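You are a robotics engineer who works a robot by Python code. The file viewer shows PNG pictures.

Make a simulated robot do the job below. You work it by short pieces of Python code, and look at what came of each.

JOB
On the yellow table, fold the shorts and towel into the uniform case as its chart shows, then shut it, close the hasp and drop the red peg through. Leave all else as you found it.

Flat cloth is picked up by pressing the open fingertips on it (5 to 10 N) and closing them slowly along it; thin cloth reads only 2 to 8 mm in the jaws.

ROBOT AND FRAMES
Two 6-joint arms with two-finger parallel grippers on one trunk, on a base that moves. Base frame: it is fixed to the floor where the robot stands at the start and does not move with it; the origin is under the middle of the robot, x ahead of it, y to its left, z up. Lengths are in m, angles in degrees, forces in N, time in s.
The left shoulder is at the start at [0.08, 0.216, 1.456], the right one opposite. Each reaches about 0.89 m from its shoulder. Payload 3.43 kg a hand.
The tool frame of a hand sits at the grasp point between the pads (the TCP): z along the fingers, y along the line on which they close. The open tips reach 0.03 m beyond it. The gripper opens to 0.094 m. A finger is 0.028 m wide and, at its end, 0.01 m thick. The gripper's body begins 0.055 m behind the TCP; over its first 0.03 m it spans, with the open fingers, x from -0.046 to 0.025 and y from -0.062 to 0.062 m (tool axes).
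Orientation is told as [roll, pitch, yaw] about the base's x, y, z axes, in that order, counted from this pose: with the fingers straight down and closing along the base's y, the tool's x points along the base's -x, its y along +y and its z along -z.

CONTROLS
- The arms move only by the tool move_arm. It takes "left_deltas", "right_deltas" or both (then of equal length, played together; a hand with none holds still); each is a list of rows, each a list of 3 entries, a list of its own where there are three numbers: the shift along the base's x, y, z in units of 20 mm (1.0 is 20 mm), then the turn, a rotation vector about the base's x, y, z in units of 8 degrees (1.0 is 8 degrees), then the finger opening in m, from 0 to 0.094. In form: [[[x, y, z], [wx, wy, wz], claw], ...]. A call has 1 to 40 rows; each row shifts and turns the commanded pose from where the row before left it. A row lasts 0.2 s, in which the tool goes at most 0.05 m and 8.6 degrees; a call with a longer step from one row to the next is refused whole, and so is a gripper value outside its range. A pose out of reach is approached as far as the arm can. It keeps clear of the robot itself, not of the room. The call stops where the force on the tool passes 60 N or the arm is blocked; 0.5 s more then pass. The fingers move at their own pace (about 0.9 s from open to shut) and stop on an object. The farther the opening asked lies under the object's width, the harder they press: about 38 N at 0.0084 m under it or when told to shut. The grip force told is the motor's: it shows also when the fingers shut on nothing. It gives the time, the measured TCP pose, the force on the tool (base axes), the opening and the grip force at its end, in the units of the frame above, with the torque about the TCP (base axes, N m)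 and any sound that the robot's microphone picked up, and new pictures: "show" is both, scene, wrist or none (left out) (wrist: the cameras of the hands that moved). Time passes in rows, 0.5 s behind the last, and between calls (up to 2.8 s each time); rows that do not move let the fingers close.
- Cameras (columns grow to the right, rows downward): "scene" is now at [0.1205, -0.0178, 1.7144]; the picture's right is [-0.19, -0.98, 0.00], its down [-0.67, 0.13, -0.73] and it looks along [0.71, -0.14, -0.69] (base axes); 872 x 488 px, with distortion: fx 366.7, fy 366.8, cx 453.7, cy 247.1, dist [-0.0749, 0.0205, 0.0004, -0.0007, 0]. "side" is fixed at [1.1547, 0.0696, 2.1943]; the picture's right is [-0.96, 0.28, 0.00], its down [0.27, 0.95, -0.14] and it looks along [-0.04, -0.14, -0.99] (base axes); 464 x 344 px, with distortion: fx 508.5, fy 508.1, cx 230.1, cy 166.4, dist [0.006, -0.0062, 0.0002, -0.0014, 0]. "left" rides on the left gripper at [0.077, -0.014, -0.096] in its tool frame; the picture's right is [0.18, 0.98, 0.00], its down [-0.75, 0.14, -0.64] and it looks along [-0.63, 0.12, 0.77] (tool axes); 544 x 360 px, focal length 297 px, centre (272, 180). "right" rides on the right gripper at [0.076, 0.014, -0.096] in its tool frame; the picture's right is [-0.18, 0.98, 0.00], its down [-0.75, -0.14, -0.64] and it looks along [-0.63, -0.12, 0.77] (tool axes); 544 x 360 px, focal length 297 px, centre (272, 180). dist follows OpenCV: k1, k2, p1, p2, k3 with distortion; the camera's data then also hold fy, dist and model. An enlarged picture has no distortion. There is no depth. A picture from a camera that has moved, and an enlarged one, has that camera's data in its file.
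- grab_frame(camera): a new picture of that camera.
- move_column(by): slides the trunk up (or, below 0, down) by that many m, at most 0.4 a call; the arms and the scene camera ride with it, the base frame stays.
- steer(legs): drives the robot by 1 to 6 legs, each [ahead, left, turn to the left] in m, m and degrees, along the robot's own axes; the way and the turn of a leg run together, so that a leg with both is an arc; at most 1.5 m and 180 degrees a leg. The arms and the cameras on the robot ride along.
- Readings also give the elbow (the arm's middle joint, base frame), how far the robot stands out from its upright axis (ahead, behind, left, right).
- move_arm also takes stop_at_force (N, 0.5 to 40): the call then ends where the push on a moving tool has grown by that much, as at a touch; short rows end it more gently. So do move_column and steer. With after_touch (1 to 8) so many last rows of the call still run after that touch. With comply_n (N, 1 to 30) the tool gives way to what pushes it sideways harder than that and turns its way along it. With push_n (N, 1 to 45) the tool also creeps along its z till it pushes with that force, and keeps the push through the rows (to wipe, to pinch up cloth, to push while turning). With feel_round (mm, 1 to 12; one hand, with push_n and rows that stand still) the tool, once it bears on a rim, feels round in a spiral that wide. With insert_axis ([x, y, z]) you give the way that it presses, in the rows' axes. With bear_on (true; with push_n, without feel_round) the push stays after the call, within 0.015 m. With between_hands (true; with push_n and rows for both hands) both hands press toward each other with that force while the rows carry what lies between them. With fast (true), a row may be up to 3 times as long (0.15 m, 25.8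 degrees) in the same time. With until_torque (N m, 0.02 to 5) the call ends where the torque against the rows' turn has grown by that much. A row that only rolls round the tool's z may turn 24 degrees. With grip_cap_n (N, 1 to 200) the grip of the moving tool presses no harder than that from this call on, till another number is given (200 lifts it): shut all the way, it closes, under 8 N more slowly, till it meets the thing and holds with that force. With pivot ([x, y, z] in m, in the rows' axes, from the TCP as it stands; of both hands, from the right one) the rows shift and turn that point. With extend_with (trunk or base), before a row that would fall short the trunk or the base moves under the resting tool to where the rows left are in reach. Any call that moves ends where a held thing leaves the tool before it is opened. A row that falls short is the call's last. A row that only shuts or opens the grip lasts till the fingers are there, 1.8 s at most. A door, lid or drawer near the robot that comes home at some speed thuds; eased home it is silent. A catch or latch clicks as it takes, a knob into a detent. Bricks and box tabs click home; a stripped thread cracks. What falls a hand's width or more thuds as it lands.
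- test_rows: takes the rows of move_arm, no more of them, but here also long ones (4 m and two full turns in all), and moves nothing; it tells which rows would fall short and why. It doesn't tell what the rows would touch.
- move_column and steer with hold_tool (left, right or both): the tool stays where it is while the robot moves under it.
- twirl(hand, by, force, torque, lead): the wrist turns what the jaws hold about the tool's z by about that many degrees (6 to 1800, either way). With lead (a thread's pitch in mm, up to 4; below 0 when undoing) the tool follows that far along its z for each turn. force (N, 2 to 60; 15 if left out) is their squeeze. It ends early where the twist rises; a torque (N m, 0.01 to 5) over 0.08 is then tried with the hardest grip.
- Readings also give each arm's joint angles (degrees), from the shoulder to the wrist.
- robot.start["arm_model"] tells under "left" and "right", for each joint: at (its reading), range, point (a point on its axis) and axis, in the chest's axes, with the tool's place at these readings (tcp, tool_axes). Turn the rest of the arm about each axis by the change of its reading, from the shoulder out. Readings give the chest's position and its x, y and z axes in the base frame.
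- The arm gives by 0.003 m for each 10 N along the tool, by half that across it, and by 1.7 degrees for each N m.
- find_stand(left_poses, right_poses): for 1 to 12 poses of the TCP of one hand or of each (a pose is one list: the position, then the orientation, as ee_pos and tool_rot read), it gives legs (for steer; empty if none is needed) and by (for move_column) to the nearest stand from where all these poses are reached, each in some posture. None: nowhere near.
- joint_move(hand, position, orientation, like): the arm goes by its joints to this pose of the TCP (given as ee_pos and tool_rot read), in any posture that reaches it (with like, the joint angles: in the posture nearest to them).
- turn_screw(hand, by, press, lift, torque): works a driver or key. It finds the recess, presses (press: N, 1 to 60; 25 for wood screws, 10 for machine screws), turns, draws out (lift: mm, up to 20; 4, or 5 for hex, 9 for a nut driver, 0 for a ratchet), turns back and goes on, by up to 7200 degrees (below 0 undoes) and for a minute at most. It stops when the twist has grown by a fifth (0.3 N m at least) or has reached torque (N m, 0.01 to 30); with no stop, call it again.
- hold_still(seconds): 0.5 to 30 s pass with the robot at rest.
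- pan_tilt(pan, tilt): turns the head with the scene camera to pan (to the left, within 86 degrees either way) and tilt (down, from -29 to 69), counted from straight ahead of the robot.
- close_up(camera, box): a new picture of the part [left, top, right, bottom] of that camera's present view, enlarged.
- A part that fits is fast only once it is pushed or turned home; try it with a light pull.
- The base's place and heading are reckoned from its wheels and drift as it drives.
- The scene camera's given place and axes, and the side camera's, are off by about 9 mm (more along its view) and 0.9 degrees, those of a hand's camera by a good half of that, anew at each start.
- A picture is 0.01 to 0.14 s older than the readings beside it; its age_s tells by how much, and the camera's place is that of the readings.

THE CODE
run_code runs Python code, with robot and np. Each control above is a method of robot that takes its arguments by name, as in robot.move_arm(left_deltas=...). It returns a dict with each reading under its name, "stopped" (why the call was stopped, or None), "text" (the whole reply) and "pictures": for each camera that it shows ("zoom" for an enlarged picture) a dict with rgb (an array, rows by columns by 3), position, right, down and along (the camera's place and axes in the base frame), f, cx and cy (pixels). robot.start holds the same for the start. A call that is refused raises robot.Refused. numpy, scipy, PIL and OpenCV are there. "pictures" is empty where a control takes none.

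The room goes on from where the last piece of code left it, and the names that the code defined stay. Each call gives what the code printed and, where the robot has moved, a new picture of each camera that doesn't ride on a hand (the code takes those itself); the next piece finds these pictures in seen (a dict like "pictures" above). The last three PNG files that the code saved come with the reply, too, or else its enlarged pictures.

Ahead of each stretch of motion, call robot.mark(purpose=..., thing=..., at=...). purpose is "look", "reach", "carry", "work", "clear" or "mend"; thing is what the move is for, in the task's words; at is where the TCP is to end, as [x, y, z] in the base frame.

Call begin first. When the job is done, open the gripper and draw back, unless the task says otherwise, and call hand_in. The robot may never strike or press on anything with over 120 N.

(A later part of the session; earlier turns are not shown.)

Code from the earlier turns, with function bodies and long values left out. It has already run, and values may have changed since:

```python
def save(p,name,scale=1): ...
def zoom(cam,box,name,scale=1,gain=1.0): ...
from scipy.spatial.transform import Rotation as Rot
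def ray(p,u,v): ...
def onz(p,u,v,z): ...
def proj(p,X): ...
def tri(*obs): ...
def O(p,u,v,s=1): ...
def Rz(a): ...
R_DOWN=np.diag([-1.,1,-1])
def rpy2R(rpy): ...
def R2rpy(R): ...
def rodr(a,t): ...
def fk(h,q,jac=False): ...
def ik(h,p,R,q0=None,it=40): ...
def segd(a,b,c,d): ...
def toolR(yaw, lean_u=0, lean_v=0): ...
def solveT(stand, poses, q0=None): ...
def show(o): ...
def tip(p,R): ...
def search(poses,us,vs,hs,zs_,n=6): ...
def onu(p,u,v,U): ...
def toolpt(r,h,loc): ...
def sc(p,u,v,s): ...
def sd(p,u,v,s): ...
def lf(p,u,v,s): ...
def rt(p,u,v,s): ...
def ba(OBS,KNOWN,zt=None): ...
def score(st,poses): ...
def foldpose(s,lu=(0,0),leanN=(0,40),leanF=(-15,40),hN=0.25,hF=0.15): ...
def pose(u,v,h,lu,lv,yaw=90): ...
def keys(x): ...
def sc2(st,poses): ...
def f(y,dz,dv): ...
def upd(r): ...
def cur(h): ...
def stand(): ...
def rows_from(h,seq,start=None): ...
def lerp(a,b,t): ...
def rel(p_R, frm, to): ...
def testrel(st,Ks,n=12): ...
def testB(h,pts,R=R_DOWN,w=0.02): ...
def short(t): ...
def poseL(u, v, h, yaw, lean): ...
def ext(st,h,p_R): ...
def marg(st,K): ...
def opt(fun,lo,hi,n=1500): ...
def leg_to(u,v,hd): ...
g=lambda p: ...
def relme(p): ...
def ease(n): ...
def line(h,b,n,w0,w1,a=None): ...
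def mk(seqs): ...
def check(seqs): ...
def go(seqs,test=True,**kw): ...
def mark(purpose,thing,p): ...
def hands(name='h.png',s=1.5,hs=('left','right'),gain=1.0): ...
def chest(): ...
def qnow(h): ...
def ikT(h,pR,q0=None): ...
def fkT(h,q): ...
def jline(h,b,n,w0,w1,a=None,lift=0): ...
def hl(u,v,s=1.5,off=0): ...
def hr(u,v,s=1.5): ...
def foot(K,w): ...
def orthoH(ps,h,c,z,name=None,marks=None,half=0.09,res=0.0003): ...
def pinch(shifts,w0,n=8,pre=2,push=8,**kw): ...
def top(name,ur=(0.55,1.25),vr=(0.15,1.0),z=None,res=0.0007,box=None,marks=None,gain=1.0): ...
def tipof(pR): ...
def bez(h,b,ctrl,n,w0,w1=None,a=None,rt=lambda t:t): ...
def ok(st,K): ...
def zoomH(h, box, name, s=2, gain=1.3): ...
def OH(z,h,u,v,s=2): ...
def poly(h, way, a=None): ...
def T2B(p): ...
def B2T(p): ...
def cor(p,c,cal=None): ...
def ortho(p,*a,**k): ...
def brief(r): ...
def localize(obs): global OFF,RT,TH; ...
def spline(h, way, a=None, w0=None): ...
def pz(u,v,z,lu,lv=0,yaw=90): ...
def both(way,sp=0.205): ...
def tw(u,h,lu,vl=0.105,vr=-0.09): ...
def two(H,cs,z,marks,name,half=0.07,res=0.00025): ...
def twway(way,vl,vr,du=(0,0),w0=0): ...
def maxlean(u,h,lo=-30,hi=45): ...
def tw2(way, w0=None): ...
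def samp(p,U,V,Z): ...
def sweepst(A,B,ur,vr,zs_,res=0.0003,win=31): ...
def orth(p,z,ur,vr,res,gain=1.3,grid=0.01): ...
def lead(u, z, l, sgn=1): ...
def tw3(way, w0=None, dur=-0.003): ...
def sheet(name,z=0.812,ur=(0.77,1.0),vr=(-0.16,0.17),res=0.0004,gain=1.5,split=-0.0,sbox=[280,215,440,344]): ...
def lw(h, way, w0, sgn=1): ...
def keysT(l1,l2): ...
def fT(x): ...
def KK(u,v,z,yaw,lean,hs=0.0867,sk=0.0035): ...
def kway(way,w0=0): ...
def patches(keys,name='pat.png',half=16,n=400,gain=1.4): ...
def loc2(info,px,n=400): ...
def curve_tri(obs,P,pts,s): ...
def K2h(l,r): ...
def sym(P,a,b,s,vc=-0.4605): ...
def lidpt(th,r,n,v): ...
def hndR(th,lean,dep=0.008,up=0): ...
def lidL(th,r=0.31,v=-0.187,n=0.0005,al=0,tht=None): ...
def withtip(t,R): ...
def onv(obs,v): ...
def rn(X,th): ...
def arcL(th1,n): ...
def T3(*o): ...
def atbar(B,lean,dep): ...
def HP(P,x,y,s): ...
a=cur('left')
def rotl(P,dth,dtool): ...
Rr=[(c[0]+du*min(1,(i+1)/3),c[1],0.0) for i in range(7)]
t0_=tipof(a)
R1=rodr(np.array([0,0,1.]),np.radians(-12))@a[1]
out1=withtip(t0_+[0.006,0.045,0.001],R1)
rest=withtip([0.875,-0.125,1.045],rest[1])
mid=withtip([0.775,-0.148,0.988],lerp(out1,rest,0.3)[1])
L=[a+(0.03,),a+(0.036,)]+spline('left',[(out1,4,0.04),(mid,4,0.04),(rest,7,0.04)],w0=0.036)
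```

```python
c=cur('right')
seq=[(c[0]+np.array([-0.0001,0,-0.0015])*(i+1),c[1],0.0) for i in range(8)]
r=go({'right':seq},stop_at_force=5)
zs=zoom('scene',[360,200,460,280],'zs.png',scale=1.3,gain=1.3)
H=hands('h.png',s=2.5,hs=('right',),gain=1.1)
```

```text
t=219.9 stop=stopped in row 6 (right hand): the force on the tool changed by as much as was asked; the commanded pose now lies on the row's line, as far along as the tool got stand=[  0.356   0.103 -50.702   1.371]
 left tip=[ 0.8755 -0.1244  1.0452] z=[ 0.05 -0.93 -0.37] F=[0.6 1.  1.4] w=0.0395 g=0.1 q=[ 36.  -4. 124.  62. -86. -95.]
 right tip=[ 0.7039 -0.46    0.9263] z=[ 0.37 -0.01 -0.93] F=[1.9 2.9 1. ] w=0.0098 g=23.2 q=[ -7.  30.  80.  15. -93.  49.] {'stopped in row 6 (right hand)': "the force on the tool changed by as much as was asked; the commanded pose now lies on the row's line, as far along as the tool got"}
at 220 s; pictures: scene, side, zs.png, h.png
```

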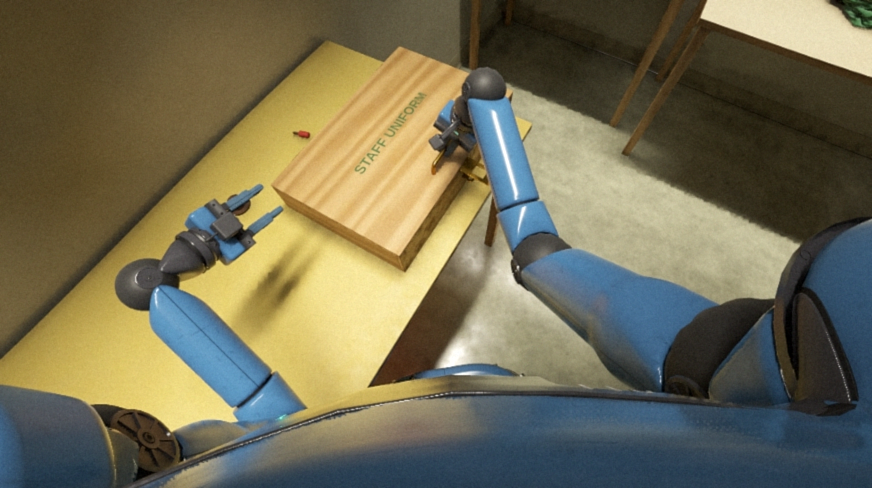

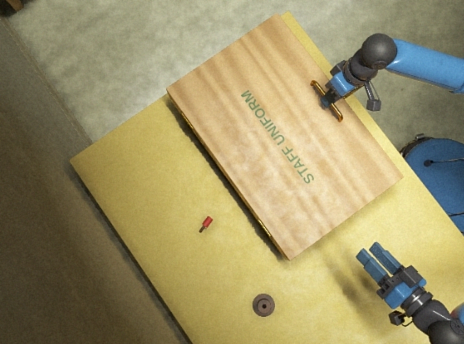

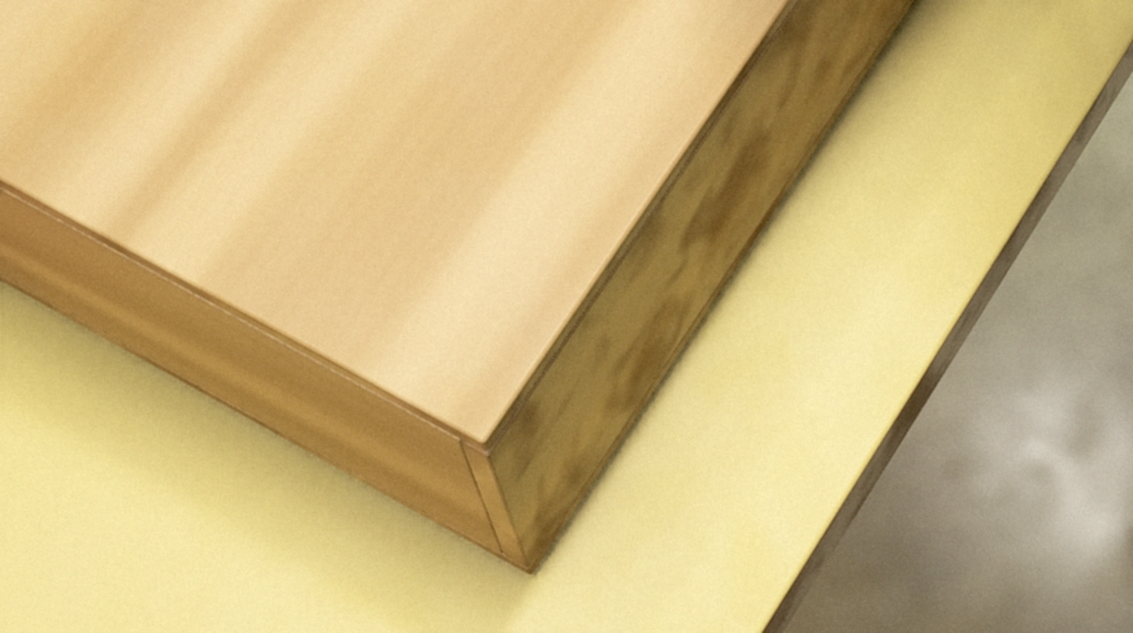

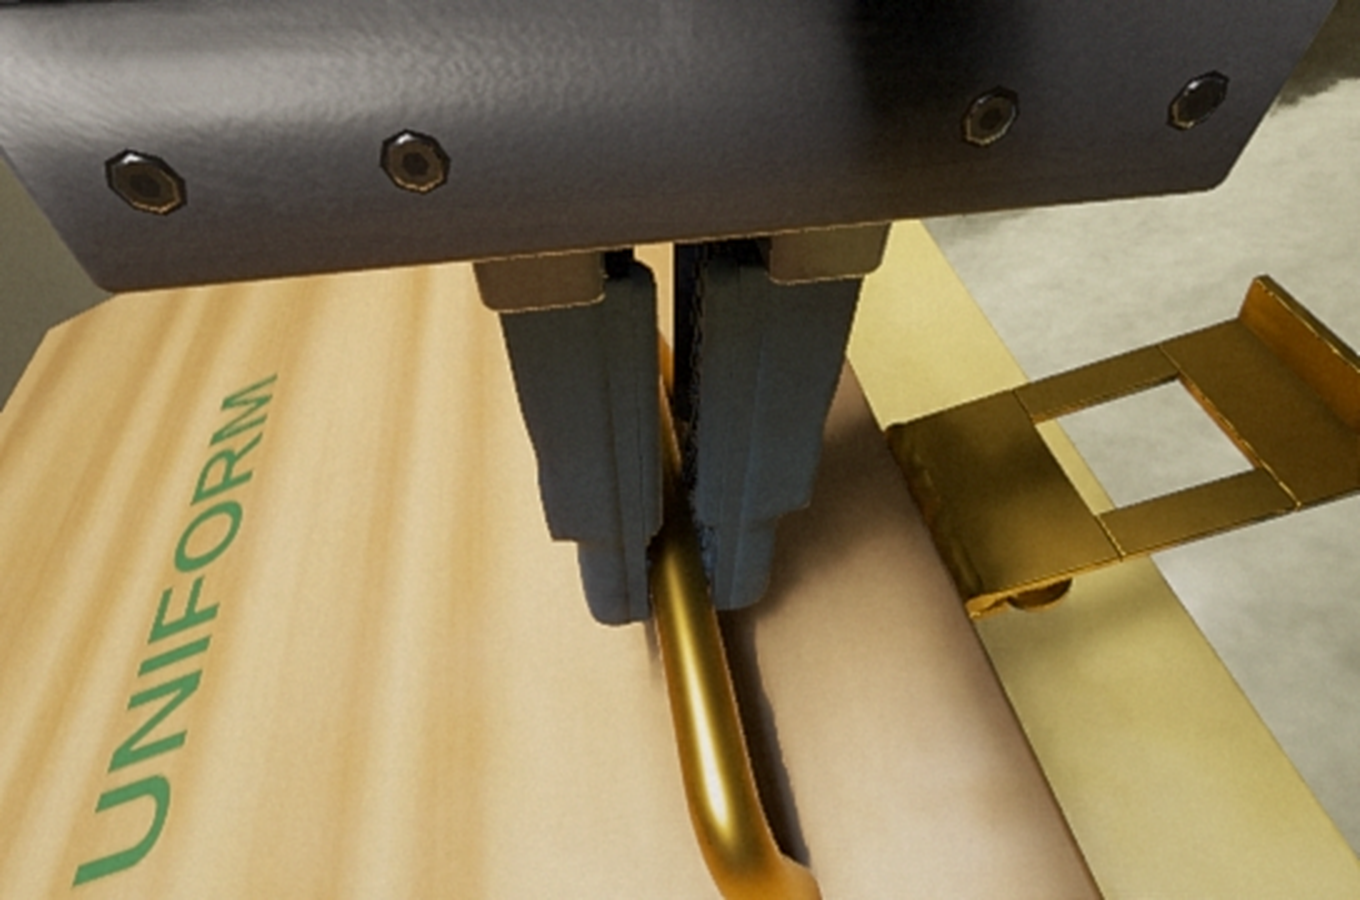

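```python
HH=np.array([0.655,-0.4605,0.898])
def haspP(phi,r=0.072,m=0.0145,lean=None):
    a=np.radians(phi);d=np.array([-np.cos(a),0,-np.sin(a)]);mm=np.array([-np.sin(a),0,np.cos(a)])
    lean=-25-45*(phi-3)/87 if lean is None else lean
    t=HH+r*d+m*mm;return pz(t[0],t[1],t[2],lean,0,-90)
c=cur('right')
up=(c[0]-0.032*c[1][:,2],c[1])
mark('reach','hasp',haspP(3)[0])
seq=[c+(0.026,)]+spline('right',[(up,3,0.026),(pz(0.63,-0.4605,0.962,-24,0,-90),4,0.012),(haspP(3,m=0.028),5,0.0)],w0=0.026)
r=go({'right':seq},grip_cap_n=200)
H=hands('h.png',s=2.5,hs=('right',),gain=1.1)
zd=zoom('side',[300,40,400,115],'zd.png',scale=2.2,gain=1.0)
```

```text
t=223.7 stop=None stand=[  0.356   0.103 -50.702   1.371]
 left tip=[ 0.8759 -0.1246  1.0451] z=[ 0.05 -0.93 -0.37] F=[0.6 1.  1.4] w=0.0395 g=0.1 q=[ 36.  -4. 124.  62. -86. -95.]
 right tip=[ 0.5816 -0.4607  0.9215] z=[ 0.42 -0.   -0.91] F=[0.7 1.7 3.2] w=0.0000 g=29.6 q=[   5.   16.  100.   21. -100.   40.]
at 224 s; pictures: scene, side, h.png, zd.png
```

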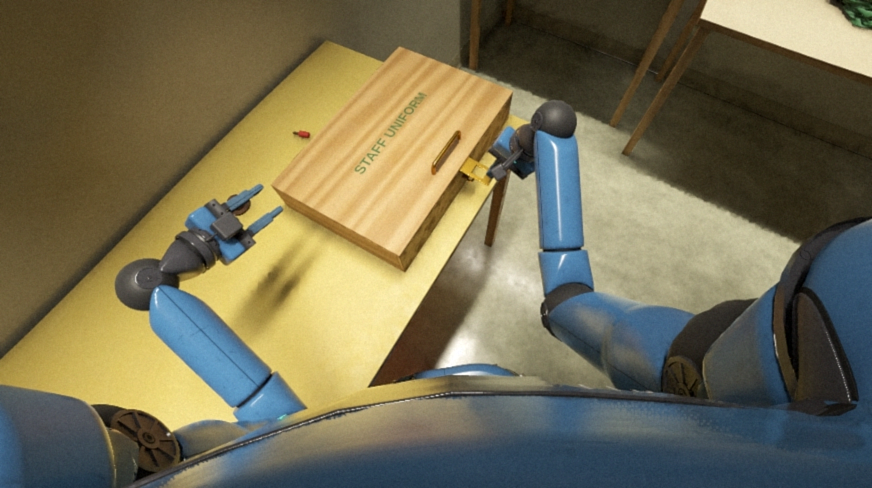

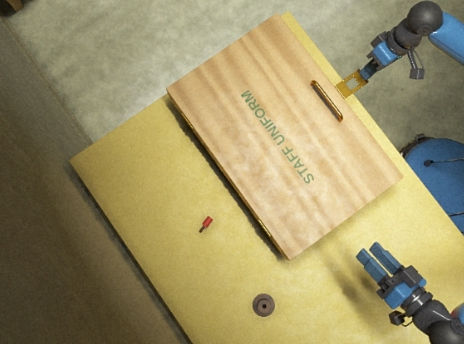

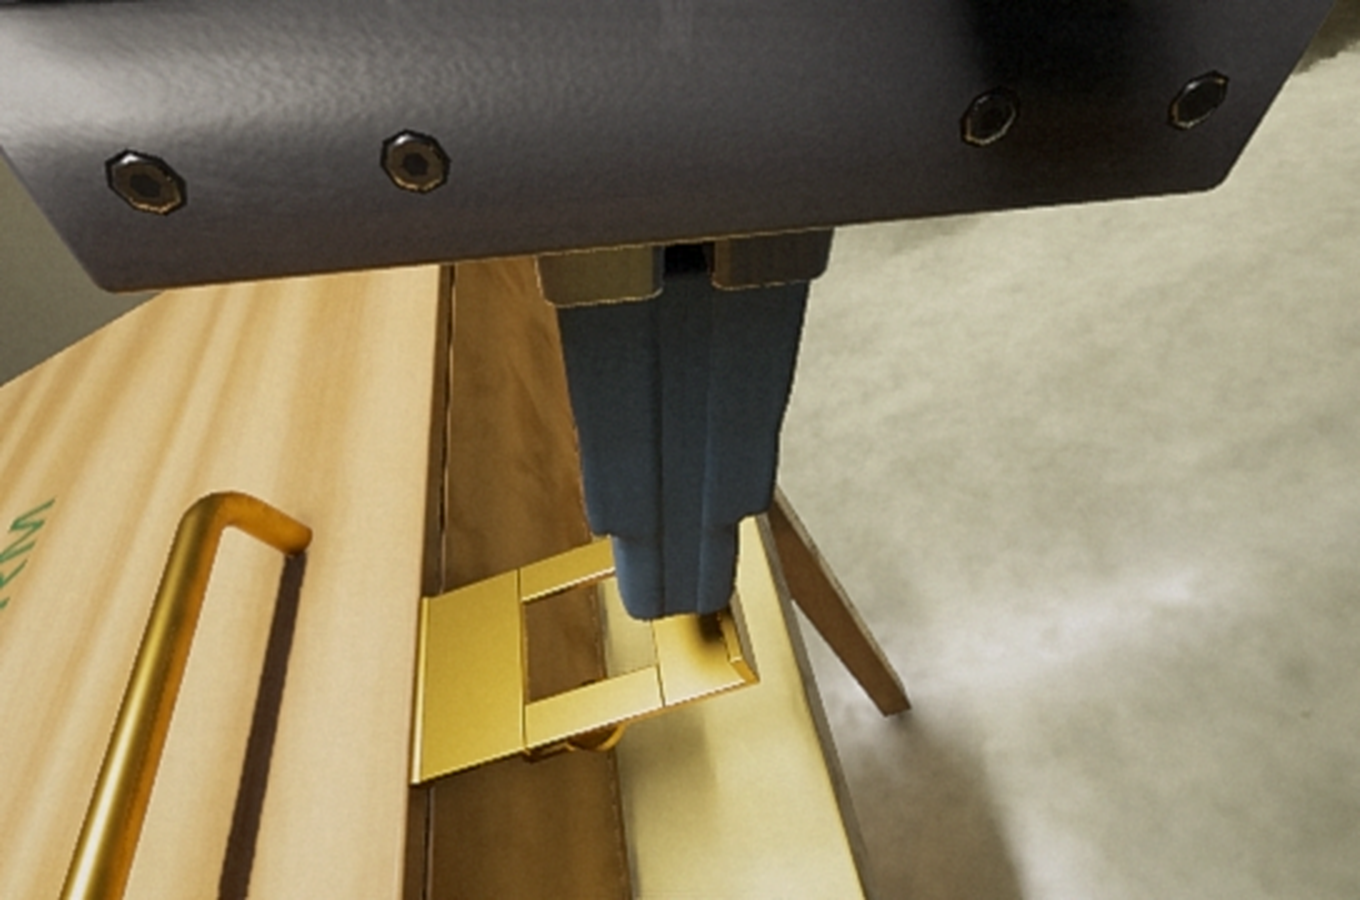

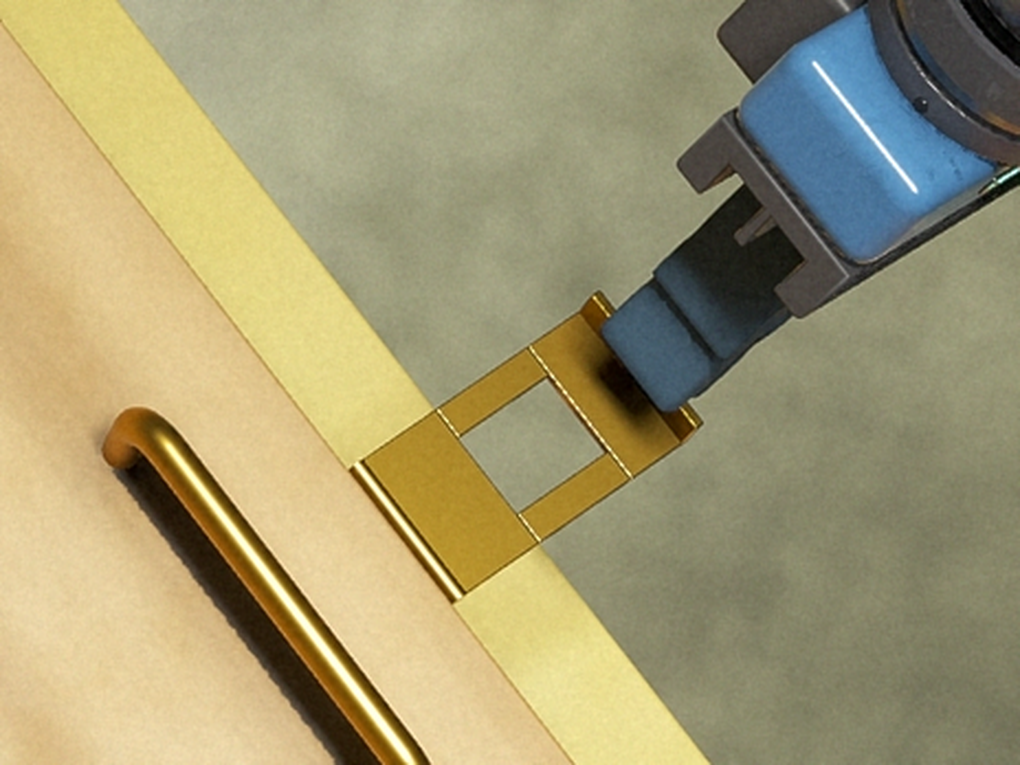

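```python
Sd=cor(zd,'side')
print(np.round(B2T(onz(*O(Sd,408,531,2.2),0.898)),4),np.round(B2T(onz(*O(Sd,650,358,2.2),0.908)),4))
mark('work','hasp: push it down over the staple',haspP(90)[0])
P0=haspP(3,r=0.073)
seq=[lerp(cur('right'),P0,t)+(0.0,) for t in (0.35,0.85)]+[haspP(ph,r=0.073)+(0.0,) for ph in [7,13,20,27,34,41,48,55,62,68,73,77,79]]
r=go({'right':seq})
H=hands('h.png',s=2.5,hs=('right',),gain=1.2)
zs=zoom('scene',[440,150,520,210],'zs.png',scale=1.3,gain=1.3)
```

```text
[ 0.6533 -0.4599  0.898 ] [ 0.5784 -0.459   0.908 ]
t=227.0 stop=None stand=[  0.356   0.103 -50.702   1.371]
 left tip=[ 0.8758 -0.1247  1.0451] z=[ 0.05 -0.93 -0.37] F=[0.7 0.8 1.3] w=0.0395 g=0.2 q=[ 36.  -4. 124.  62. -86. -95.]
 right tip=[ 0.6267 -0.461   0.8295] z=[ 0.9   0.   -0.43] F=[-1.3  4.4  0.9] w=0.0000 g=29.5 q=[ 13.  10.  71.  66. -63.   3.]
at 227 s; pictures: scene, side, h.png, zs.png
```

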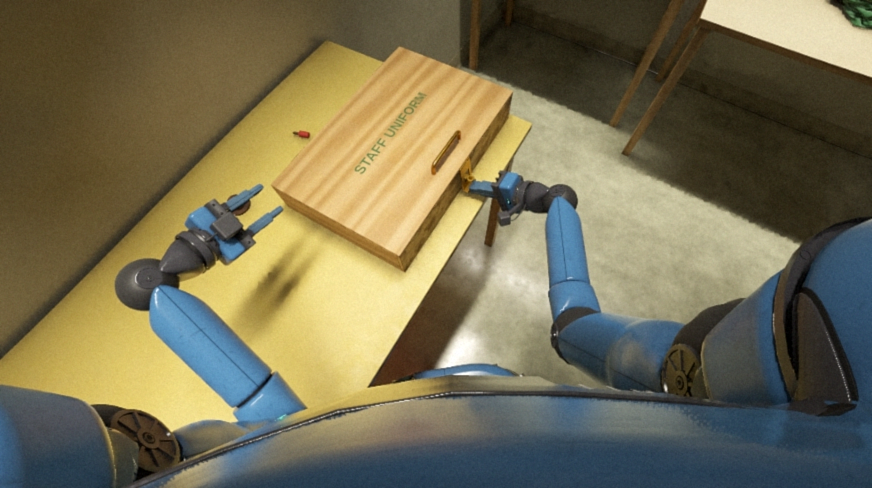

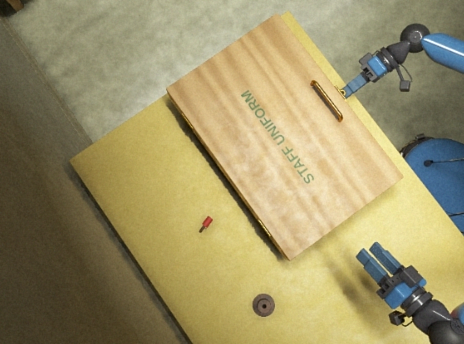

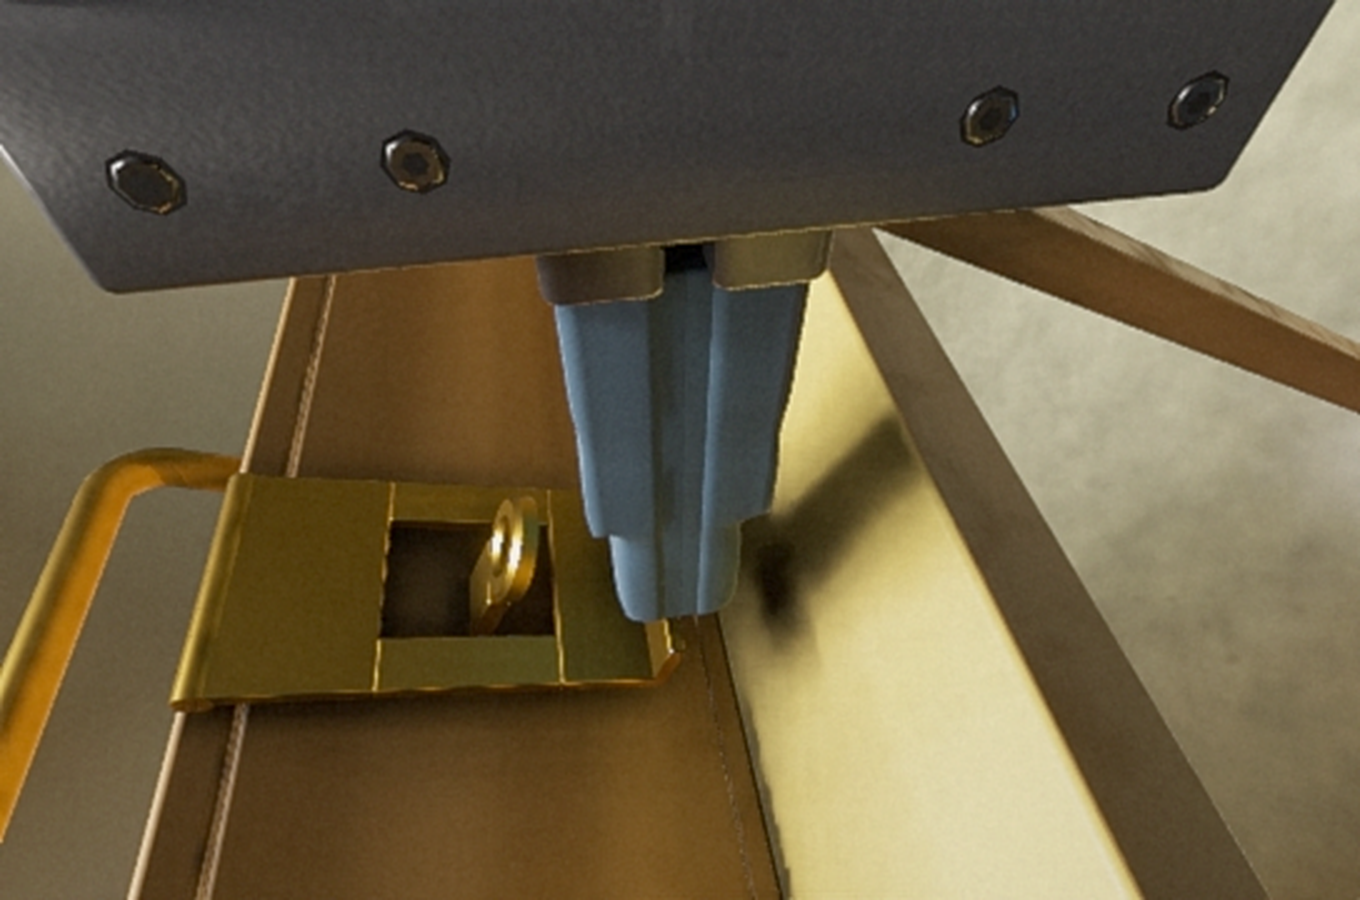

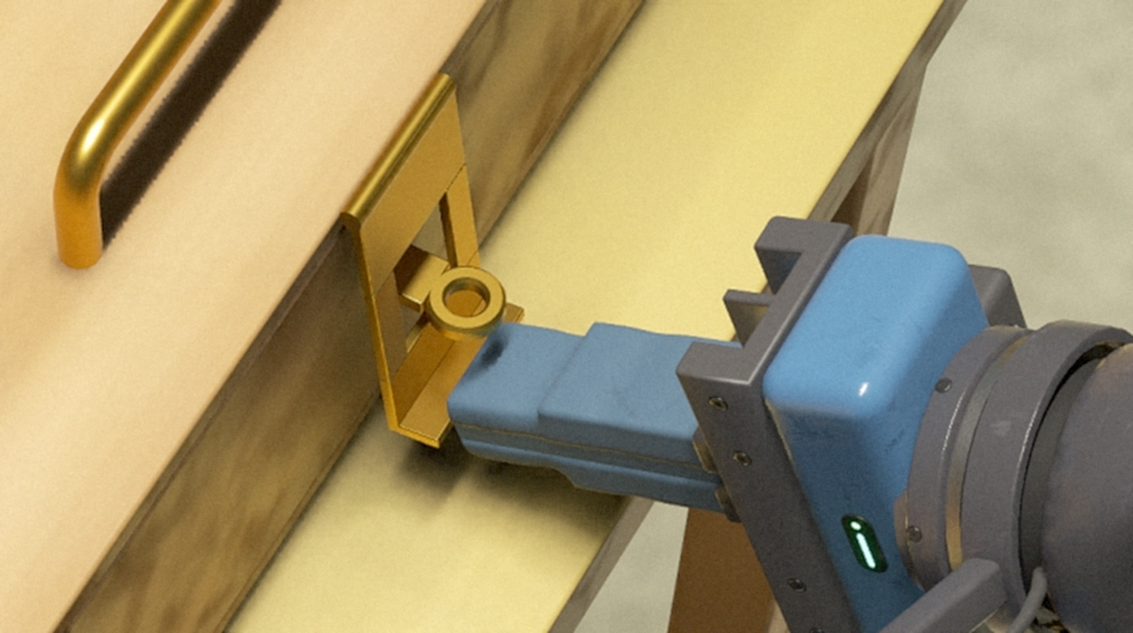

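```python
c=cur('right');e=haspP(95,r=0.073,lean=-69)
seq=[lerp(c,e,(i+1)/9)+(0.0,) for i in range(9)]
r=go({'right':seq},stop_at_force=5)
H=hands('h.png',s=2.5,hs=('right',),gain=1.2)
zs=zoom('scene',[440,150,520,210],'zs.png',scale=1.3,gain=1.3)
```

```text
t=229.0 stop=stopped in row 7 (right hand): the force on the tool changed by as much as was asked; the commanded pose now lies on the row's line, as far along as the tool got stand=[  0.356   0.103 -50.702   1.371]
 left tip=[ 0.8758 -0.1246  1.0451] z=[ 0.05 -0.93 -0.37] F=[0.5 0.7 1.9] w=0.0395 g=0.0 q=[ 36.  -4. 124.  62. -86. -95.]
 right tip=[ 0.6382 -0.4607  0.8256] z=[ 0.92  0.   -0.38] F=[-1.4  2.1  0. ] w=0.0000 g=29.8 q=[ 12.  11.  66.  71. -61.  -2.] {'stopped in row 7 (right hand)': "the force on the tool changed by as much as was asked; the commanded pose now lies on the row's line, as far along as the tool got"}
at 229 s; pictures: scene, side, h.png, zs.png
```

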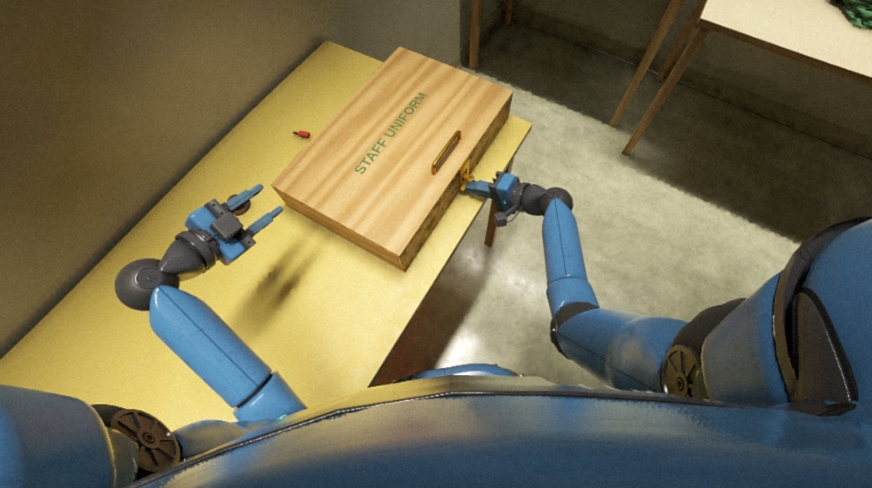

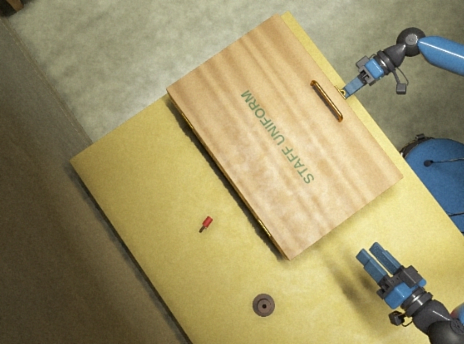

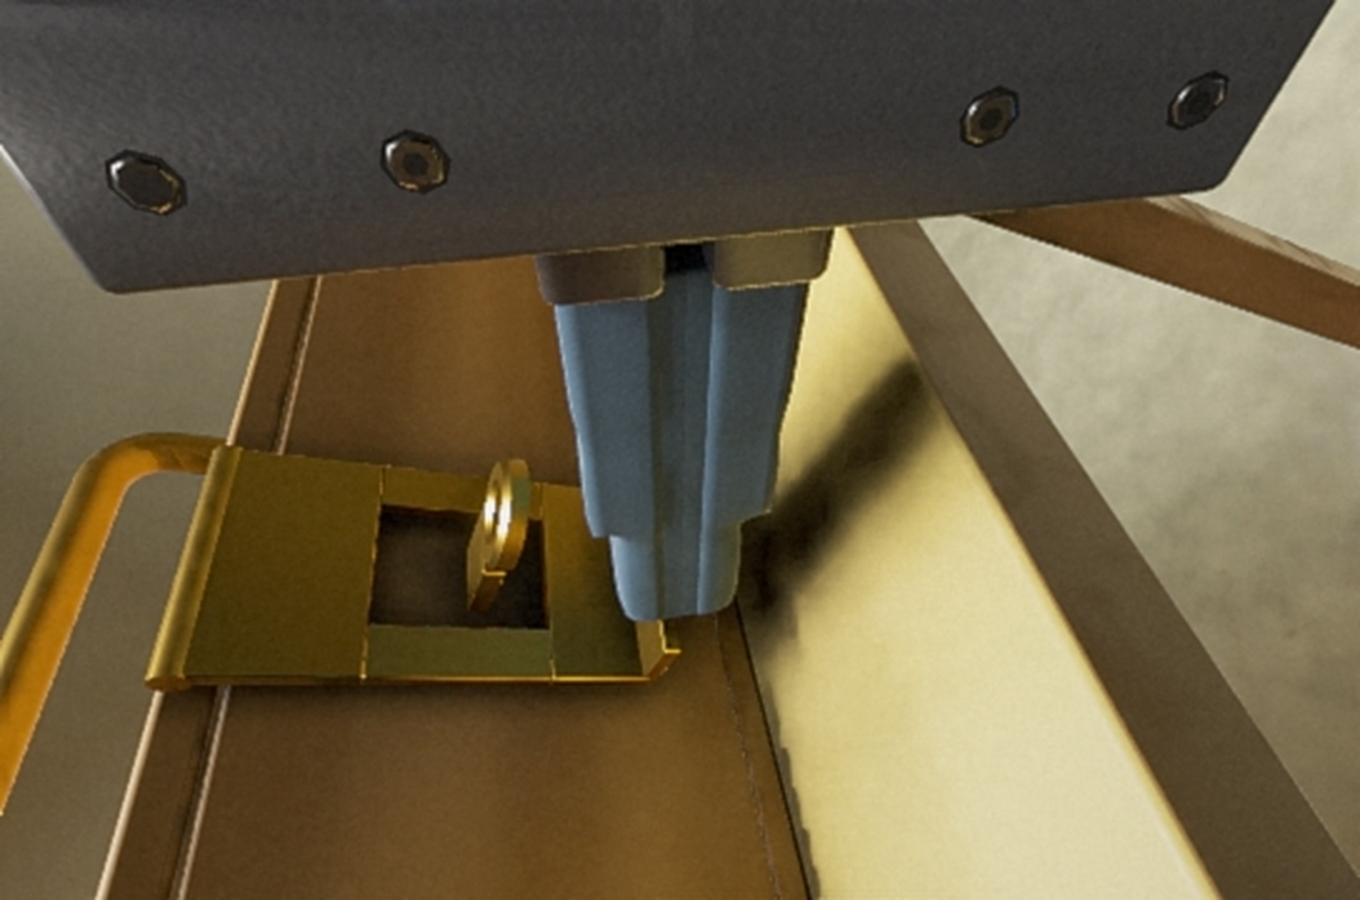

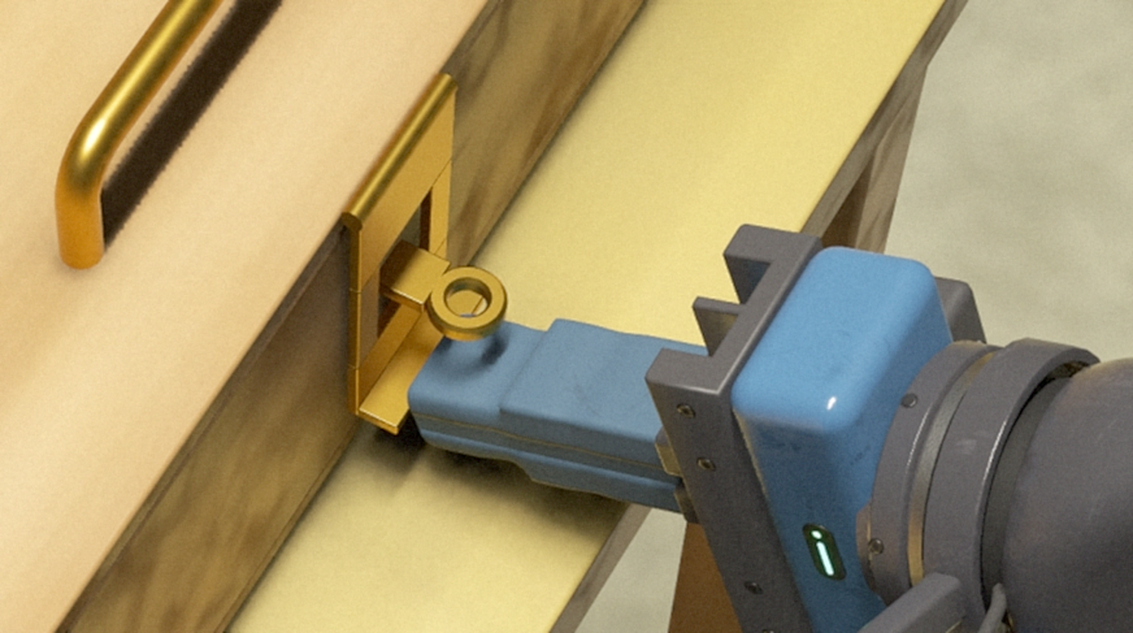

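```python
zp1=zoom('scene',[281,120,321,148],'zp1.png',scale=1.2,gain=1.2)
zp2=zoom('side',[190,212,224,238],'zp2.png',scale=2.2,gain=1.2)
PEG=np.array([1.131,-0.392,0.8065]);PA=17.5
def pickP(lam,cam_far,P=PEG,pa=PA,h=None,back=0):
    R=Rz(np.radians(pa))@rodr(np.array([0,1.,0]),np.radians(-lam))@Rz(np.radians(180 if cam_far else 0))@R_DOWN
    d=(0.0085-0.0012-0.014*np.sin(np.radians(lam)))/np.cos(np.radians(lam))
    return (P+(d-0.03-back)*R[:,2],R)
def insP(lam,cam_far,psi=0,z=0.875):
    R=Rz(np.radians(psi))@rodr(np.array([0,1.,0]),np.radians(-(90-lam)))@Rz(np.radians(0 if cam_far else 180))@R_DOWN
    d=(0.0085-0.0012-0.014*np.sin(np.radians(lam)))/np.cos(np.radians(lam))
    return (np.array([0.634,-0.4605,z])+(d-0.03)*R[:,2],R)
def sol(st,P_,seeds):
    best=None
    for q0 in seeds:
        o=solveT(st,{'right':P_},{'right':np.array(q0,float)})['right'];s=(o['mg']-4)/8-o['e']*500
        if best is None or s>best[0]: best=(s,o)
    return best
for cf,lam in [(True,20),(False,0)]:
    for st in [(0.365,-0.25,10,1.33),(0.365,-0.25,25,1.36),(0.365,-0.20,0,1.28),(0.365,-0.30,30,1.37),(0.365,-0.15,15,1.33)]:
        P_=pickP(lam,cf);s,o=sol(st,P_,[[0,40,40,0,-60,160],[0,40,40,0,-60,-160],[0,40,40,0,-60,0]])
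        print(cf,st,'pick ext %.3f'%ext(st,'right',P_),np.round(o['q']),round(o['e'],3),np.round(o['el'],2))
        for ch in (st[3],1.48):
            s2=st[:3]+(ch,);P_=insP(lam,cf);s,o=sol(s2,P_,[[20,-30,100,0,30,0],[20,-30,100,90,-30,-90],[20,-30,100,-90,30,90],[20,-30,100,90,-30,90],[60,-30,100,90,-60,90],[-30,-30,100,90,30,90]])
            print('      ins ch',ch,'ext %.3f'%ext(s2,'right',P_),np.round(o['q']),round(o['e'],3),np.round(o['el'],2))
```

```text
True (0.365, -0.25, 10, 1.33) pick ext 0.651 [  7.  40.  48.   5. -68. 165.] 0.0 [ 0.74 -0.43  1.07]
      ins ch 1.33 ext 0.382 [ -0. -66. 125.  42.  15. -37.] 0.005 [ 0.17 -0.51  1.15]
      ins ch 1.48 ext 0.530 [ -0. -49.  91.  20.  29. -14.] 0.0 [ 0.23 -0.49  1.22]
True (0.365, -0.25, 25, 1.36) pick ext 0.625 [ 25.  29.  61.   6. -71. 161.] 0.0 [ 0.74 -0.41  1.06]
      ins ch 1.36 ext 0.424 [  2. -66. 116.  47.  31. -34.] 0.039 [ 0.24 -0.54  1.18]
      ins ch 1.48 ext 0.540 [  2. -54.  88.  36.  40. -21.] 0.0 [ 0.28 -0.52  1.24]
True (0.365, -0.2, 0, 1.28) pick ext 0.662 [  0.  48.  42.   6. -71. 161.] 0.0 [ 0.74 -0.42  1.06]
      ins ch 1.28 ext 0.330 [-57. -66. 135.  97.  53. -74.] 0.033 [ 0.27 -0.68  1.1 ]
      ins ch 1.48 ext 0.528 [-57. -48.  92.  80.  53. -46.] 0.0 [ 0.31 -0.62  1.21]
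True (0.365, -0.3, 30, 1.37) pick ext 0.620 [ 27.  27.  63.   5. -70. 165.] 0.0 [ 0.74 -0.44  1.06]
      ins ch 1.37 ext 0.435 [ 24. -66. 114.  14.  26. -10.] 0.031 [ 0.23 -0.48  1.19]
      ins ch 1.48 ext 0.541 [ 24. -54.  88.  10.  36.  -6.] 0.0 [ 0.27 -0.48  1.24]
True (0.365, -0.15, 15, 1.33) pick ext 0.640 [ 23.  36.  54.   9. -72. 153.] 0.0 [ 0.74 -0.37  1.06]
      ins ch 1.33 ext 0.404 [-40. -66. 122.  80.  51. -48.] 0.105 [ 0.33 -0.6   1.15]
      ins ch 1.48 ext 0.546 [-41. -56.  87.  71.  56. -31.] 0.0 [ 0.34 -0.57  1.25]
False (0.365, -0.25, 10, 1.33) pick ext 0.717 [  5.  53.  27.  -0. -79. -13.] 0.034 [ 0.82 -0.42  1.21]
      ins ch 1.33 ext 0.461 [  1. -59. 108.  14.  42. 170.] 0.0 [ 0.19 -0.49  1.11]
      ins ch 1.48 ext 0.610 [  1. -38.  67.  10.  62. 172.] 0.016 [ 0.29 -0.48  1.17]
False (0.365, -0.25, 25, 1.36) pick ext 0.686 [ 23.  56.  12.  -0. -68. -16.] 0.001 [ 0.85 -0.4   1.19]
      ins ch 1.36 ext 0.503 [  3. -60.  98.  27.  55. 164.] 0.0 [ 0.25 -0.52  1.15]
      ins ch 1.48 ext 0.619 [  3. -42.  63.  23.  70. 172.] 0.0 [ 0.33 -0.49  1.18]
False (0.365, -0.2, 0, 1.28) pick ext 0.730 [ -2.  58.  27.  -0. -84. -16.] 0.047 [ 0.8  -0.4   1.19]
      ins ch 1.28 ext 0.409 [-49. -63. 119.  65.  57. 131.] 0.0 [ 0.25 -0.65  1.08]
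      ins ch 1.48 ext 0.608 [-49. -37.  67.  54.  71. 156.] 0.0 [ 0.32 -0.56  1.17]
False (0.365, -0.3, 30, 1.37) pick ext 0.681 [ 25.  49.  24.  -0. -73. -12.] 0.0 [ 0.84 -0.42  1.16]
      ins ch 1.37 ext 0.514 [ 24. -59.  95.   7.  54. 172.] 0.02 [ 0.25 -0.48  1.15]
      ins ch 1.48 ext 0.620 [ 24. -42.  63.   6.  69. 172.] 0.03 [ 0.33 -0.47  1.19]
False (0.365, -0.15, 15, 1.33) pick ext 0.701 [ 20.  52.  27.  -0. -79. -22.] 0.019 [ 0.84 -0.37  1.2 ]
      ins ch 1.33 ext 0.480 [-38. -66. 104.  59.  69. 148.] 0.002 [ 0.31 -0.59  1.15]
      ins ch 1.48 ext 0.624 [-38. -43.  61.  55.  79. 165.] 0.0 [ 0.37 -0.51  1.19]
at 229 s; pictures: zp1.png, zp2.png
```

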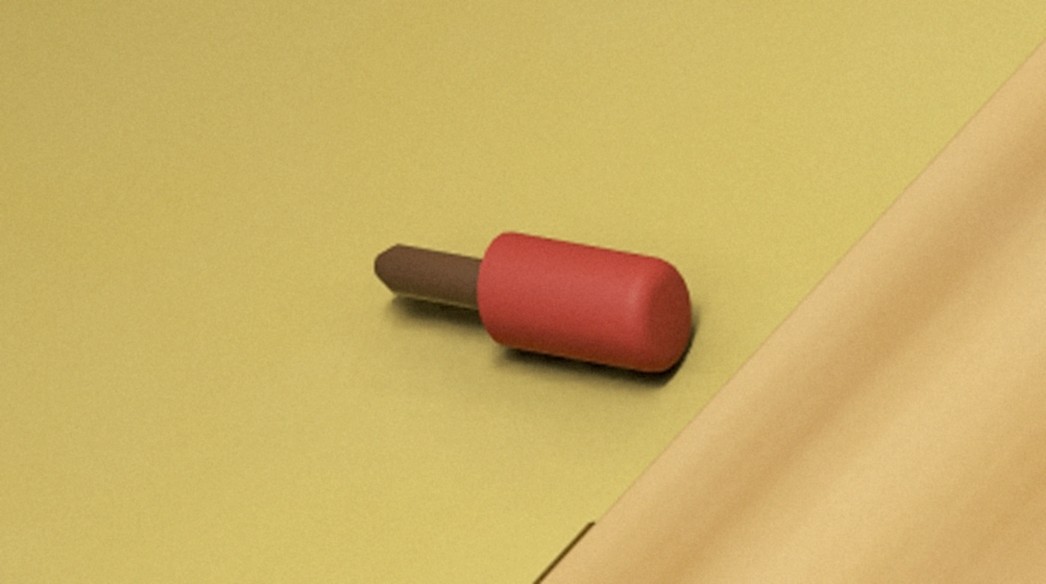

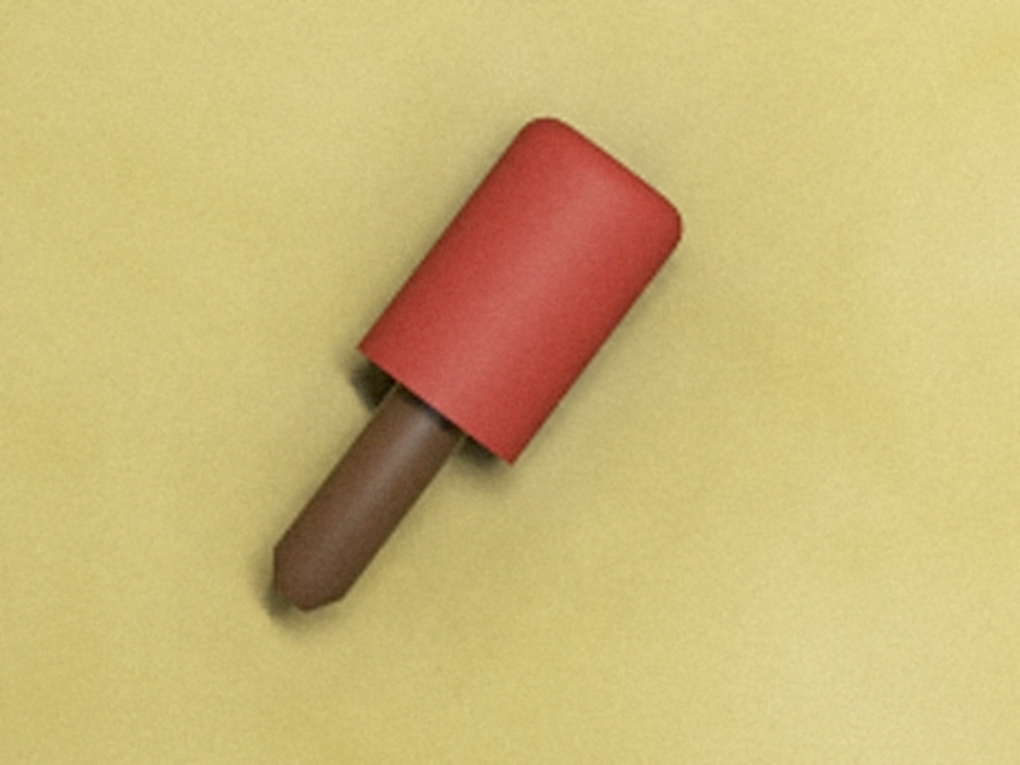

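```python
Sp=cor(zp2,'side');S1p=cor(zp1,'scene')
print('tip',T3(O(Sp,287,598,2.2),O(S1p,377,266,1.2)),'end',T3(O(Sp,612,165,2.2),O(S1p,668,318,1.2)))
hd=[B2T(onz(*O(Sp,x,y,2.2),0.8065)) for x,y in [(358,348),(512,464),(287,598),(612,165)]]
sh=(hd[0]+hd[1])/2;ax=(hd[2]-hd[3]);print('shoulder',np.round(sh,4),'dia',np.linalg.norm(hd[0]-hd[1]),'end',np.round(hd[3],4),'tip',np.round(hd[2],4),'angle',np.degrees(np.arctan2(ax[1],ax[0])))
for st in [(0.365,-0.10,15,1.371),(0.365,-0.12,20,1.371),(0.36,-0.12,22,1.371),(0.36,-0.10,25,1.371)]:
    P_=pickP(20,True);s,o=sol(st,P_,[[0,40,40,0,-60,160]]);print(st,'ext %.3f'%ext(st,'right',P_),np.round(o['q']),np.round(o['el'],2))
    for bk in (0.22,0.28):
        s2=(st[0]-bk*np.cos(np.radians(st[2])),st[1]-bk*np.sin(np.radians(st[2])),st[2],st[3]);P_=insP(20,True)
        s,o=sol(s2,P_,[[-40,-10,100,90,-30,-90],[-40,-10,100,-90,30,90],[-40,-10,100,90,30,-90],[-40,-10,100,-90,-30,90]]);print('    ins',bk,np.round(s2,3),np.round(o['q']),round(o['e'],4),np.round(o['el'],2))
    for s2 in [(0.2,-0.1,-15,1.371),(0.25,-0.05,-30,1.371),(0.36,-0.12,-55,1.371)]:
        for seed in [[0,0,100,90,-50,-90],[0,0,100,-90,50,90]]:
            s,o=sol(s2,P_,[seed]);print('    ins',s2,np.round(o['q']),round(o['e'],4)) if st[2]==15 else None
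```

```text
tip (array([ 1.1673, -0.3808,  0.8033]), [0.0001, 0.0001]) end (array([ 1.12  , -0.396 ,  0.8026]), [0.0004, 0.0004])
shoulder [ 1.1461 -0.3869  0.8065] dia 0.01773707182617782 end [ 1.1202 -0.3954  0.8065] tip [ 1.1672 -0.3806  0.8065] angle 17.555349999278913
(0.365, -0.1, 15, 1.371) ext 0.669 [ 28.  42.  37.  11. -62. 146.] [ 0.76 -0.35  1.12]
    ins 0.22 [ 0.152 -0.157 15.     1.371] [  57.  -28.  110. -112.   42.  101.] 0.0 [ 0.18 -0.25  1.03]
    ins 0.28 [ 0.095 -0.172 15.     1.371] [  43.  -22.  106. -121.   31.  114.] 0.0 [ 0.14 -0.31  1.02]
    ins (0.2, -0.1, -15, 1.371) [ 19. -18. 104.  62. -37. -69.] 0.0001
    ins (0.2, -0.1, -15, 1.371) [  19.  -18.  104. -118.   37.  111.] 0.0001
    ins (0.25, -0.05, -30, 1.371) [ 12. -12.  99.  64. -44. -73.] 0.0
    ins (0.25, -0.05, -30, 1.371) [  12.  -12.   99. -116.   44.  107.] 0.0
    ins (0.36, -0.12, -55, 1.371) [-16. -17. 103.  64. -41. -73.] 0.0001
    ins (0.36, -0.12, -55, 1.371) [ -16.  -18.  103. -116.   41.  107.] 0.0001
(0.365, -0.12, 20, 1.371) ext 0.654 [ 33.  36.  47.  11. -66. 147.] [ 0.75 -0.35  1.1 ]
    ins 0.22 [ 0.158 -0.195 20.     1.371] [ 60. -33. 113.  71. -39. -81.] 0.0 [ 0.18 -0.27  1.05]
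    ins 0.28 [ 0.102 -0.216 20.     1.371] [  43.  -27.  110. -122.   25.  117.] 0.0 [ 0.13 -0.34  1.03]
(0.36, -0.12, 22, 1.371) ext 0.654 [ 35.  36.  46.  11. -66. 146.] [ 0.75 -0.35  1.1 ]
    ins 0.22 [ 0.156 -0.202 22.     1.371] [ 62. -33. 113.  71. -40. -82.] 0.0 [ 0.18 -0.26  1.05]
    ins 0.28 [ 0.1   -0.225 22.     1.371] [  44.  -28.  110. -122.   25.  117.] 0.0 [ 0.13 -0.34  1.03]
(0.36, -0.1, 25, 1.371) ext 0.653 [ 41.  36.  47.  12. -67. 143.] [ 0.76 -0.33  1.1 ]
    ins 0.22 [ 0.161 -0.193 25.     1.371] [  74.  -33.  113. -108.   48.   94.] 0.0 [ 0.22 -0.23  1.05]
    ins 0.28 [ 0.106 -0.218 25.     1.371] [  54.  -29.  111. -116.   30.  109.] 0.0 [ 0.14 -0.31  1.04]
at 229 s; pictures: none, as the robot has not moved
```

```python
PEG=np.array([1.1305,-0.392,0.8065])
for st in [(0.365,-0.17,27,1.30),(0.365,-0.17,22,1.29),(0.365,-0.2,20,1.29),(0.365,-0.14,25,1.29),(0.365,-0.2,30,1.33)]:
    P_=pickP(2,False);s,o=sol(st,P_,[[20,40,40,0,-70,-20]]);print(st,'ext %.3f'%ext(st,'right',P_),np.round(o['q']),np.round(o['el'],2),np.round(o['fa'],2))
P_=insP(2,False)
for s2 in [(0.365,-0.17,-50,1.371),(0.25,-0.10,-25,1.371),(0.2,-0.12,-15,1.371),(0.15,-0.15,-5,1.371),(0.25,-0.10,-25,1.33),(0.3,-0.12,-35,1.371)]:
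    s,o=sol(s2,P_,[[10,-10,100,60,-45,100]]);print('ins',s2,'ext %.3f'%ext(s2,'right',P_),np.round(o['q']),round(o['e'],4),np.round(o['el'],2))
```

```text
(0.365, -0.17, 27, 1.3) ext 0.650 [ 34.  43.  49.   1. -90. -24.] [ 0.81 -0.36  1.06] [ 0.91 -0.37  1.03]
(0.365, -0.17, 22, 1.29) ext 0.658 [ 27.  46.  44.   1. -89. -23.] [ 0.81 -0.37  1.07] [ 0.91 -0.38  1.03]
(0.365, -0.2, 20, 1.29) ext 0.662 [ 22.  48.  42.   1. -88. -19.] [ 0.81 -0.38  1.07] [ 0.91 -0.39  1.04]
(0.365, -0.14, 25, 1.29) ext 0.654 [ 34.  45.  47.   1. -90. -26.] [ 0.81 -0.35  1.06] [ 0.91 -0.36  1.03]
(0.365, -0.2, 30, 1.33) ext 0.654 [ 35.  41.  47.   1. -86. -22.] [ 0.81 -0.37  1.08] [ 0.91 -0.38  1.04]
ins (0.365, -0.17, -50, 1.371) ext 0.520 [-20. -23.  94. 117. -34.  58.] 0.0 [ 0.16 -0.32  1.02]
ins (0.25, -0.1, -25, 1.371) ext 0.535 [ 12. -17.  90. 109. -39.  64.] 0.0 [ 0.17 -0.29  1.01]
ins (0.2, -0.12, -15, 1.371) ext 0.534 [ 16. -18.  90. 114. -34.  61.] 0.0 [ 0.16 -0.31  1.01]
ins (0.15, -0.15, -5, 1.371) ext 0.533 [ 19. -18.  90. 121. -29.  55.] 0.0 [ 0.14 -0.34  1.01]
ins (0.25, -0.1, -25, 1.33) ext 0.498 [ 12. -20.  99. 100. -38.  76.] 0.0 [ 0.16 -0.28  0.98]
ins (0.3, -0.12, -35, 1.371) ext 0.529 [  1. -20.  92. 111. -39.  63.] 0.0 [ 0.17 -0.29  1.02]
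at 229 s; pictures: none, as the robot has not moved
```

```python
S1=(0.365,-0.18,27,1.371);me=stand()
Pk=pickP(6,False);PreP=withtip([1.124,-0.394,0.955],Pk[1])
Prel=rel(PreP,S1,me);print(np.round(tipof(Prel),3))
c=cur('right');bk=withtip(tipof(c)+np.array([-0.045,-0.004,0.012]),c[1])
tail=jline('right',Prel,20,0,0.04,a=bk,lift=0.0)
way=[(bk,4,0.0)]+[(tail[i][:2],n,w) for i,n,w in [(6,4,0.01),(9,4,0.02),(12,4,0.03),(19,6,0.036)]]
seq=spline('right',way,w0=0)
q=qnow('right')
for s in seq[::2]: q=ikT('right',s[:2],q)[0];print(np.round(tipof(s[:2]),3),np.round(q))
print(check({'right':seq}),max(np.degrees(Rot.from_matrix(b[1]@a[1].T).magnitude()) for a,b in zip(seq,seq[1:])),max(np.linalg.norm(b[0]-a[0]) for a,b in zip(seq,seq[1:])))
print(leg_to(*S1[:3]))
```

```text
[ 0.309 -0.684  0.955]
[ 0.627 -0.461  0.829] [ 14.  10.  68.  71. -62.  -2.]
[ 0.605 -0.463  0.835] [ 17.   8.  71.  70. -66.  -1.]
[ 0.581 -0.474  0.84 ] [ 20.   9.  73.  67. -70.  -2.]
[ 0.555 -0.518  0.843] [ 23.  15.  73.  54. -77.  -6.]
[ 0.531 -0.55   0.848] [ 24.  19.  72.  45. -81.  -9.]
[ 0.507 -0.572  0.854] [ 25.  22.  72.  39. -84. -11.]
[ 0.48  -0.595  0.863] [ 27.  25.  72.  33. -88. -13.]
[ 0.449 -0.617  0.875] [ 28.  28.  72.  27. -91. -15.]
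[ 0.414 -0.638  0.891] [ 29.  31.  71.  20. -95. -17.]
[ 0.375 -0.657  0.913] [ 31.  34.  71.  14. -99. -19.]
[ 0.332 -0.676  0.94 ] [  32.   37.   71.    6. -103.  -22.]
True 8.638999993914666 0.02750468554469854
[0.0722770302511964, -0.29710502839273395, 77.70162580023683]
at 229 s; pictures: scene, side
```

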